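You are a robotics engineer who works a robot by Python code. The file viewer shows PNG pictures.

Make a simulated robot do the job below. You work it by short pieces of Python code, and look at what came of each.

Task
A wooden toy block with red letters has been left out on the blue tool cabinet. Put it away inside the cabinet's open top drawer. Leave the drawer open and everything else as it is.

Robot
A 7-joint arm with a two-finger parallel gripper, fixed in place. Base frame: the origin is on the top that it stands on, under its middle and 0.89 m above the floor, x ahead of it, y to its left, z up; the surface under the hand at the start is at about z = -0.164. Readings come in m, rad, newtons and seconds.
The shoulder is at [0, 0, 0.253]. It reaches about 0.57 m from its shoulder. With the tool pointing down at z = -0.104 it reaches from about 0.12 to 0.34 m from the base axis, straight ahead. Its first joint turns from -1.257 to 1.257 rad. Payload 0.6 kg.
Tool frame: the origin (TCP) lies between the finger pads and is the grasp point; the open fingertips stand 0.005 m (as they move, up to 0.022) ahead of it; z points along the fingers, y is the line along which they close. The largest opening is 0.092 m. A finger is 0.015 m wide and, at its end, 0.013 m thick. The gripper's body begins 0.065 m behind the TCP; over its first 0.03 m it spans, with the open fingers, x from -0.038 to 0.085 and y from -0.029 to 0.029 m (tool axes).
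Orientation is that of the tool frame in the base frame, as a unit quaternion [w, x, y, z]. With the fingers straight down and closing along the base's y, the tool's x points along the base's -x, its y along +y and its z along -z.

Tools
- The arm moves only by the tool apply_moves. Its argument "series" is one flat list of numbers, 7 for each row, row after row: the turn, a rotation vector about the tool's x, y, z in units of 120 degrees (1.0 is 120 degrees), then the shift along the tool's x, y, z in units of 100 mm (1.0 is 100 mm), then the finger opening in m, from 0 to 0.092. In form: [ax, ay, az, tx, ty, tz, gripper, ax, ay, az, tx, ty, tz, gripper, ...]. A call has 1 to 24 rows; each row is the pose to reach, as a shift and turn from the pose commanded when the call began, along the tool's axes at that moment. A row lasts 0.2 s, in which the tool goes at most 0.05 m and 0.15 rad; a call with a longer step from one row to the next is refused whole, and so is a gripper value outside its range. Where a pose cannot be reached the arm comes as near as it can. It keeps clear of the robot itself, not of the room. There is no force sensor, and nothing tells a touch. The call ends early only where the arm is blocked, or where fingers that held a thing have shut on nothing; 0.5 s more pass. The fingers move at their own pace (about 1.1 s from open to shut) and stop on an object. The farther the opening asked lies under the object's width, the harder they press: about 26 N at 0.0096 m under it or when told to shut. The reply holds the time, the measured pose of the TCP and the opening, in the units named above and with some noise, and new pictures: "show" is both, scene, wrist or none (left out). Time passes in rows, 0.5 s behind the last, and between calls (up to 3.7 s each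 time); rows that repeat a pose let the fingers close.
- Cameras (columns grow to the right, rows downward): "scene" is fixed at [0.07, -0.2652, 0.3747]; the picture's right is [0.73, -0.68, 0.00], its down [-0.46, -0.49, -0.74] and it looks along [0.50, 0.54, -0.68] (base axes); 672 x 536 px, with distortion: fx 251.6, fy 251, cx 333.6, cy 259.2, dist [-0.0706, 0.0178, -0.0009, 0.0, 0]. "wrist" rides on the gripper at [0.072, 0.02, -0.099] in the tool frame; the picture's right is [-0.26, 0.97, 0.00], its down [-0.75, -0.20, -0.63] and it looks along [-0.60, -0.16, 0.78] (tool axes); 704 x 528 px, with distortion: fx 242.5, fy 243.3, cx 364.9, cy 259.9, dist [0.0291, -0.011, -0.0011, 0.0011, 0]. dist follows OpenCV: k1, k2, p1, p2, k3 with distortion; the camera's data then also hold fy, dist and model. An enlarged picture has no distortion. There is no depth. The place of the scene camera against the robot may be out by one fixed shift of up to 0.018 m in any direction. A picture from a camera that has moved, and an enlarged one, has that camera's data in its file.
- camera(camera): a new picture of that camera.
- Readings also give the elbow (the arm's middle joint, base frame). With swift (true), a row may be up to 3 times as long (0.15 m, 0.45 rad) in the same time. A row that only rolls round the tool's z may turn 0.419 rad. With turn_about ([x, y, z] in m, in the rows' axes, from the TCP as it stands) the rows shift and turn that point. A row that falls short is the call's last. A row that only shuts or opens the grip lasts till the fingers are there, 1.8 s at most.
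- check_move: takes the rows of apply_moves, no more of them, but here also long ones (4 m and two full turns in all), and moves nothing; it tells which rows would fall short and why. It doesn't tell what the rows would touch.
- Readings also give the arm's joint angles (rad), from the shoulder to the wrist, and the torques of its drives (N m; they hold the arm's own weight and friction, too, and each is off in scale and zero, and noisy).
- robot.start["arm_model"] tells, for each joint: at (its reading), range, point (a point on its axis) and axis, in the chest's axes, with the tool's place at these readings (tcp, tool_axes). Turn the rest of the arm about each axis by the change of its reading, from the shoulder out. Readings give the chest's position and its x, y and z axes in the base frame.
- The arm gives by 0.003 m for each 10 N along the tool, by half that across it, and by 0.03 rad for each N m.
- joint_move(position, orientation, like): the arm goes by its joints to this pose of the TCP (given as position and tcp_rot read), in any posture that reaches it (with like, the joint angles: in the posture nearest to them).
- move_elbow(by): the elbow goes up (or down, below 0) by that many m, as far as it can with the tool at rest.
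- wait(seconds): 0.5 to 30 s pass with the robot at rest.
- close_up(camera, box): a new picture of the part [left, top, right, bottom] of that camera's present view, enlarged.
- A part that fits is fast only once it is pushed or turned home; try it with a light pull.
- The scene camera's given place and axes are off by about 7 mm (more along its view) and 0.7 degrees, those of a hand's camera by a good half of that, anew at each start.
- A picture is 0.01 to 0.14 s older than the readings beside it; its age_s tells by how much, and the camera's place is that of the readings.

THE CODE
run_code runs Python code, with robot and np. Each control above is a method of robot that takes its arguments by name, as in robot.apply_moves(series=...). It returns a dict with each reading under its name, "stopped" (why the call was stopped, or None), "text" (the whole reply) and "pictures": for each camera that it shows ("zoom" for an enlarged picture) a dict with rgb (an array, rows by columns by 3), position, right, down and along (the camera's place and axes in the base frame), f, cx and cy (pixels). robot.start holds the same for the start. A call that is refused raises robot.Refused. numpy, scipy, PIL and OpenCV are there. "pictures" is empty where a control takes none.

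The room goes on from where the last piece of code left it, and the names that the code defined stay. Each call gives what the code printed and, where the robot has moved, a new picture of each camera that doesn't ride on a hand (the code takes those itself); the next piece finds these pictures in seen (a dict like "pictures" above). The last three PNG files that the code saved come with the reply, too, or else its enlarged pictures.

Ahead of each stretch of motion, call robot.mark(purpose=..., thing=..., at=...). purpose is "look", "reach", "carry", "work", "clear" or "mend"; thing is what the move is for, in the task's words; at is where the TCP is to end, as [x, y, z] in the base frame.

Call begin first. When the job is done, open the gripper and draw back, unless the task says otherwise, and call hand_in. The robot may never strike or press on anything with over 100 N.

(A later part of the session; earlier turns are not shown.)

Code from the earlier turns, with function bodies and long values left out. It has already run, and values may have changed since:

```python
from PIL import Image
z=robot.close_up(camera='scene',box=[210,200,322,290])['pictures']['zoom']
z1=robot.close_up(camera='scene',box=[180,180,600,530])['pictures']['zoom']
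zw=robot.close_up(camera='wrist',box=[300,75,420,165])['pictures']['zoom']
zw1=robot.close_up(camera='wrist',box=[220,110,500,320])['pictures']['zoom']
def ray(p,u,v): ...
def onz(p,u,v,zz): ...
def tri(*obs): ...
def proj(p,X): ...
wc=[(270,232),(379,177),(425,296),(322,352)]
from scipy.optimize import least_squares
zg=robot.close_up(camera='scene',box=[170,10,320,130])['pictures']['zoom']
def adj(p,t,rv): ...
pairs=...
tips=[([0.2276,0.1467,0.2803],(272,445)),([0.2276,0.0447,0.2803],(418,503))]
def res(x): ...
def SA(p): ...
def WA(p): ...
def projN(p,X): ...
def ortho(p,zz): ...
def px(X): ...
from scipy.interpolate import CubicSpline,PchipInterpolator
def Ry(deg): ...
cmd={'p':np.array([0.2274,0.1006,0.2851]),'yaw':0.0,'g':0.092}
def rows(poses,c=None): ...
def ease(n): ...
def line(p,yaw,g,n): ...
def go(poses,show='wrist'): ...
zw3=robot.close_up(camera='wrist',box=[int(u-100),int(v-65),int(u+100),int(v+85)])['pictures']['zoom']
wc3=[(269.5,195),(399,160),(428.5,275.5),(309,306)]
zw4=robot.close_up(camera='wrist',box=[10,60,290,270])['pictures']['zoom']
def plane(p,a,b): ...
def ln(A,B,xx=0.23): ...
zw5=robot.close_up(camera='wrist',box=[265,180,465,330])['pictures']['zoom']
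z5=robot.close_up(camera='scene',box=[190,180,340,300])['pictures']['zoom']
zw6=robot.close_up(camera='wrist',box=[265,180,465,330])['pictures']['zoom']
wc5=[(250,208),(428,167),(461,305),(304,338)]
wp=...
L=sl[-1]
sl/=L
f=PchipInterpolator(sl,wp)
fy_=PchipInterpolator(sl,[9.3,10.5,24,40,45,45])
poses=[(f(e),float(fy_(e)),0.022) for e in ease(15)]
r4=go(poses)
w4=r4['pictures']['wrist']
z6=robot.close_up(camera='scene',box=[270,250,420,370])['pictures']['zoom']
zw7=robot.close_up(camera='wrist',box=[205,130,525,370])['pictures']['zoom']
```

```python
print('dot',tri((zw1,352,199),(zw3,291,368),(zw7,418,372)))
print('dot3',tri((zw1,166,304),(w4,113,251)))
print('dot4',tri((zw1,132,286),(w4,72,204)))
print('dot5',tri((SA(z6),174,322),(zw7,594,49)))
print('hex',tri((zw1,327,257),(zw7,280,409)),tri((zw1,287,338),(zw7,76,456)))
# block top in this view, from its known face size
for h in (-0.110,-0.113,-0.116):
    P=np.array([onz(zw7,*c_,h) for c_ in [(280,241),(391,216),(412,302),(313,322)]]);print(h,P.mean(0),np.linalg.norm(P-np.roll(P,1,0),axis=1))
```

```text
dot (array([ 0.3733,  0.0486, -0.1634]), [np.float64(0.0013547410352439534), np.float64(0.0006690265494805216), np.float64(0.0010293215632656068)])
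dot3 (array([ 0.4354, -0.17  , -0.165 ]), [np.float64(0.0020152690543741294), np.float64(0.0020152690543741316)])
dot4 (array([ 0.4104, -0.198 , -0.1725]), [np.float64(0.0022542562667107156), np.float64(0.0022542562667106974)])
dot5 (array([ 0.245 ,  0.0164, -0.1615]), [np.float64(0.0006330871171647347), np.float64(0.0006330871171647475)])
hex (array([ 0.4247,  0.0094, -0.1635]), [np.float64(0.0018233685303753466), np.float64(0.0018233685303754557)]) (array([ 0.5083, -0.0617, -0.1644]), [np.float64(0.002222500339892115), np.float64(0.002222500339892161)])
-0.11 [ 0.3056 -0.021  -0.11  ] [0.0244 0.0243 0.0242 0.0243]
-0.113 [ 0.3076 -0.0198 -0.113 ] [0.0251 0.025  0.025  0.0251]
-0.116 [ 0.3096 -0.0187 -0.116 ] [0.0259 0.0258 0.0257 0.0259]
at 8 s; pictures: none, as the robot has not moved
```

```python
yaws={0:0,1:9.3,2:9.3,3:45}
def WC(p,i,x):
    R=Ry(yaws[i]);e=x[12+6*i:18+6*i]
    return adj(p,R@x[6:9]+e[:3],R@x[9:12]+e[3:])
def cam(p,i,x):return adj(p,x[:3],x[3:6]) if i<0 else WC(p,i,x)
T={}
for n,pa,a,pb,b in pairs:T[n]=[(pa,-1,a),(pb,0,b)]
for i in range(4):T['blk%d'%i]+=[(zw3,1,wc3[(i+1)%4]),(zw5,2,wc5[(i+1)%4])]
T['dot']+=[(zw3,1,(291,368)),(zw5,2,(263,485)),(zw7,3,(418,372))]
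T['hex1 end']+=[(zw3,1,(408,482)),(zw5,2,(325,473))]
T['hex1 short']+=[(zw3,1,(230,453)),(zw5,2,(166,443)),(zw7,3,(280,409))]
T['hex3s']+=[(zw7,3,(76,456))];T['hex3']+=[(zw7,3,(185,520))]
T['dot3']+=[(w4,3,(113,251))];T['dot5']=[(z6,-1,(174,322)),(zw7,3,(594,49))]
T['dot6']=[(z6,-1,(208,160)),(zw7,3,(568,347))];T['dot7']=[(z6,-1,(189,270)),(zw7,3,(574,166))]
for n,b in [('dA',(67,70)),('dB',(63,140)),('dD',(513,250))]:T[n]+=[(zw4,1,b)]
for n in('C','B','screwhole'):T.pop(n)
names=list(T);X0=np.array([tri(*[((SA(p) if i<0 else p),*a) for p,i,a in T[n]])[0] for n in names])
fl=[j for j,n in enumerate(names) if n[0]=='d']
def res2(v):
    x=v[:36];zf=v[36];X=v[37:].reshape(-1,3)
    r=list(x[:3]/0.012)+list(x[3:6]/0.008)+list(x[6:9]/0.0025)+list(x[9:12]/0.005)+list(x[12:]/np.tile([.0003]*3+[.001]*3,4))
    for n,Xj in zip(names,X):
        for p,i,a in T[n]:r+=list((proj(cam(p,i,x),Xj)-a)/1.5)
    r+=list((X[fl,2]-zf)/0.0007)
    for Xt,uv in tips:r+=list((proj(cam(zg,-1,x),Xt)-uv)/6)
    return np.array(r)
so=least_squares(res2,np.r_[np.zeros(36),-0.164,X0.ravel()],x_scale=0.01,loss='soft_l1');v=so.x
print('scene',v[:6],'mount',v[6:12],'floor',v[36],'rms',np.sqrt(np.mean(so.fun**2)))
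X=v[37:].reshape(-1,3);print(X[:4],np.linalg.norm(X[:4]-np.roll(X[:4],1,0),axis=1))
# block's size and foot: centre of the side face's emblem
print(tri((cam(z,-1,v),287,381),(cam(zw3,1,v),328,122),(cam(zw5,2,v),328,102)))
```

```text
scene [-0.0081 -0.0056 -0.0096 -0.0039  0.0109  0.01  ] mount [ 0.0026  0.0011 -0.0055 -0.0069  0.0004 -0.0009] floor -0.16209819405341913 rms 10.940209667227078
[[0.1921 0.112  0.0327]
 [0.2168 0.1159 0.0332]
 [0.2213 0.0908 0.0332]
 [0.1959 0.0867 0.0332]] [0.0255 0.025  0.0255 0.0258]
(array([0.1893, 0.0984, 0.0164]), [np.float64(0.0001223269212557254), np.float64(9.282606396359924e-05), np.float64(0.00016211824461682202)])
at 8 s; pictures: none, as the robot has not moved
```

```python
robot.mark(purpose='carry',thing='wooden toy block with red letters',at=[0.305,-0.02,-0.133])
r5=go(line([0.305,-0.02,-0.133],45,0.022,3))
z7=robot.close_up(camera='scene',box=[284,270,396,360])['pictures']['zoom']
Image.fromarray(z7['rgb']).save('z7.png')
zw8=robot.close_up(camera='wrist',box=[205,130,525,370])['pictures']['zoom']
Image.fromarray(zw8['rgb']).save('zw8.png')
```

```text
t: 9.2
position: [0.3047, -0.0197, -0.1336]
tcp_rot: [0.001, -0.383, 0.924, 0.0]
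finger_gap: 0.0342
joint angles: [0.014, 1.754, -0.171, 0.815, -0.199, 0.559, -0.663]
joint torques: [0.23, -5.4, -0.46, -1.35, -0.09, 0.07, -0.04]
elbow: [0.1828, -0.0079, 0.1973]
joints allow a turn about the tool's z of: [4.887, -3.142]
chest position: [0.0001, 0.0003, 0.2528]
chest axes: [[1.0, 0.0, 0.0], [0.0, 1.0, 0.0], [0.0, 0.0, 1.0]]
at 9 s; pictures: scene, z7.png, zw8.png
```

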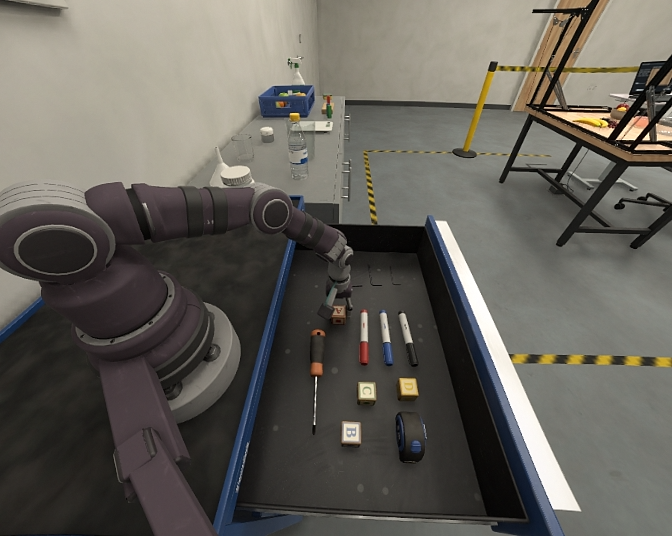

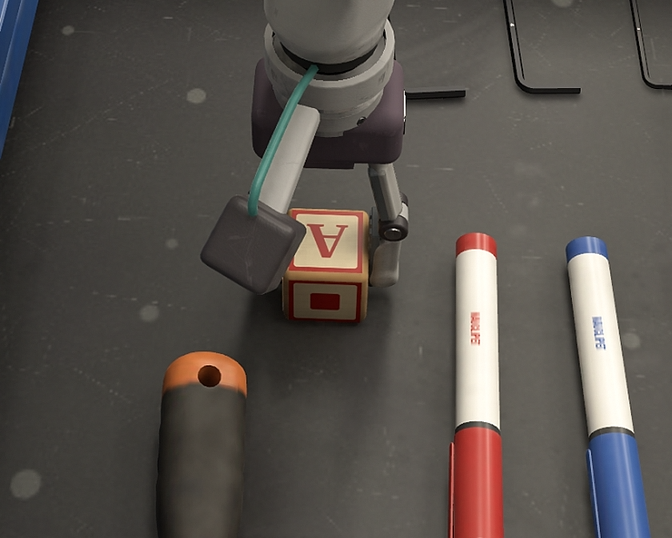

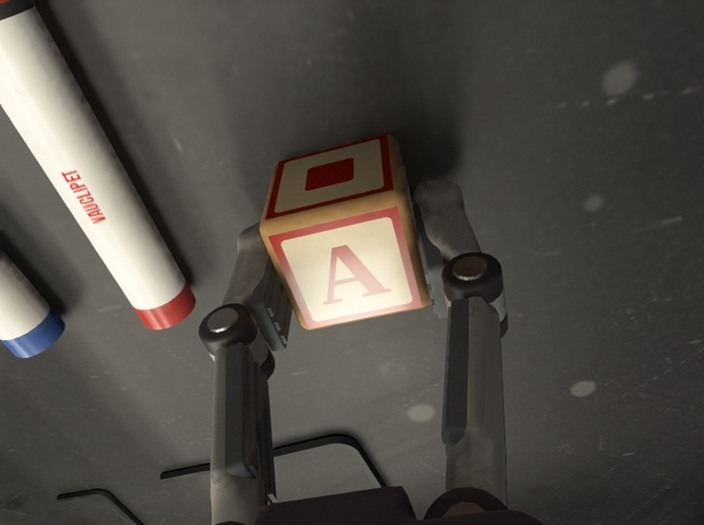

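```python
robot.mark(purpose='clear',thing='wooden toy block with red letters',at=[0.305,-0.02,0.11])
p0=cmd['p'].copy();p1=np.array([0.305,-0.02,0.11])
poses=[(p0,45,0.054)]+[(p0+e*(p1-p0),45,0.054+0.038*float(np.clip((e-0.3)/0.6,0,1))) for e in ease(9)]
poses=[(a,b,min(g,0.092)) for a,b,g in poses]
r6=go(poses)
Image.fromarray(r6['pictures']['wrist']['rgb']).save('w6.png')
z8=robot.close_up(camera='scene',box=[180,180,600,530])['pictures']['zoom']
Image.fromarray(np.hstack([z1['rgb'],z8['rgb']])).save('z8.png')
```

```text
t: 12.1
position: [0.3043, -0.0204, 0.1101]
tcp_rot: [0.0, -0.383, 0.924, 0.0]
finger_gap: 0.0922
joint angles: [-0.073, 0.703, -0.274, 1.494, -0.302, 0.941, -0.677]
joint torques: [0.41, -4.74, -0.33, -2.34, -0.1, 0.1, -0.01]
elbow: [0.1379, 0.0056, 0.3823]
joints allow a turn about the tool's z of: [4.712, -2.967]
chest position: [0.0001, 0.0003, 0.2528]
chest axes: [[1.0, 0.0, 0.0], [0.0, 1.0, 0.0], [0.0, 0.0, 1.0]]
at 12 s; pictures: scene, w6.png, z8.png
```

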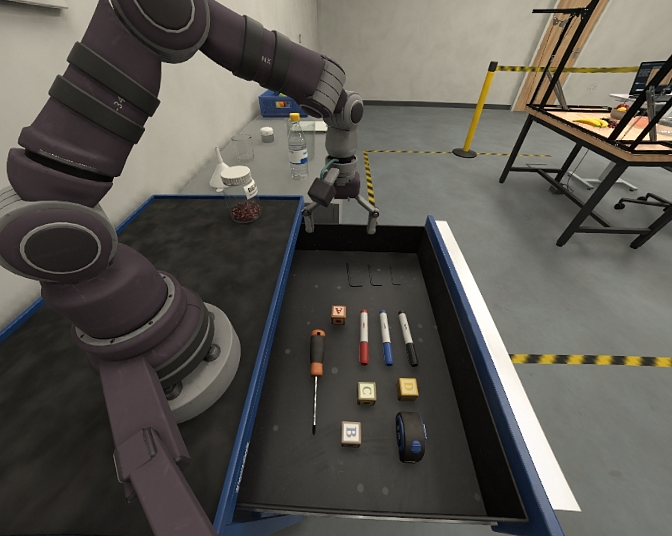

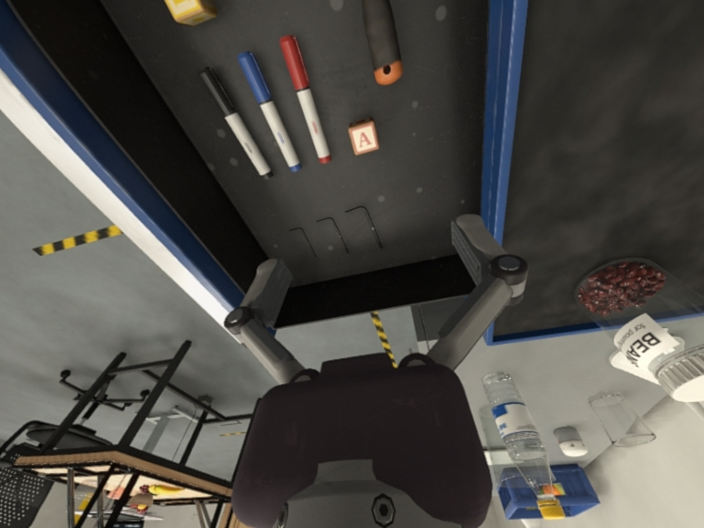

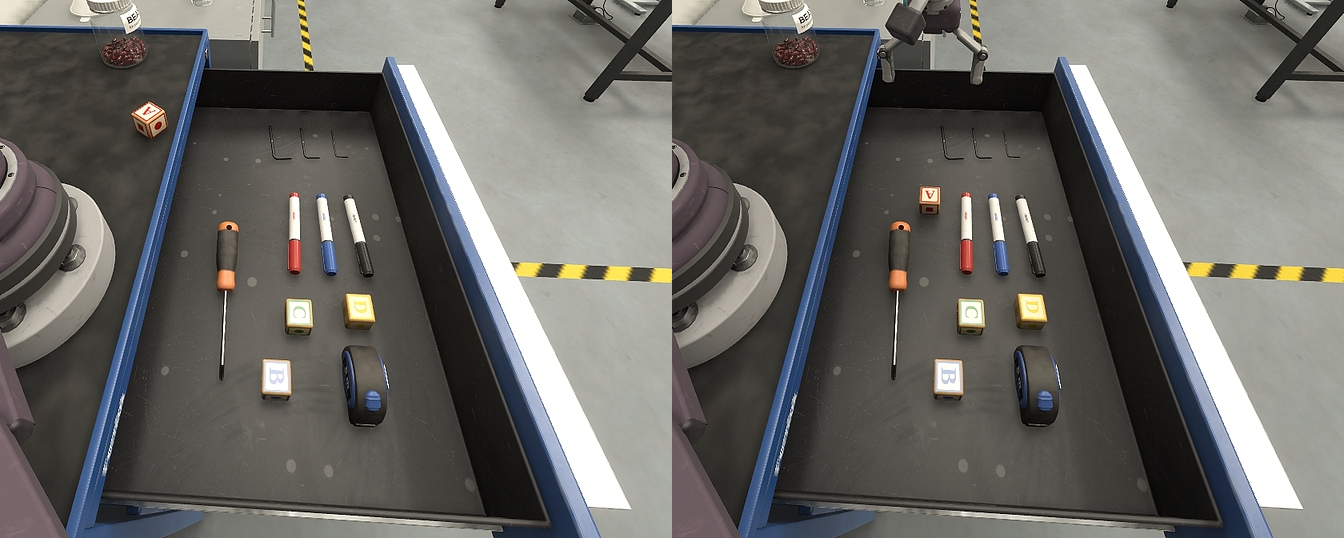

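Request:
hand_in()

```text
Handed in.
```

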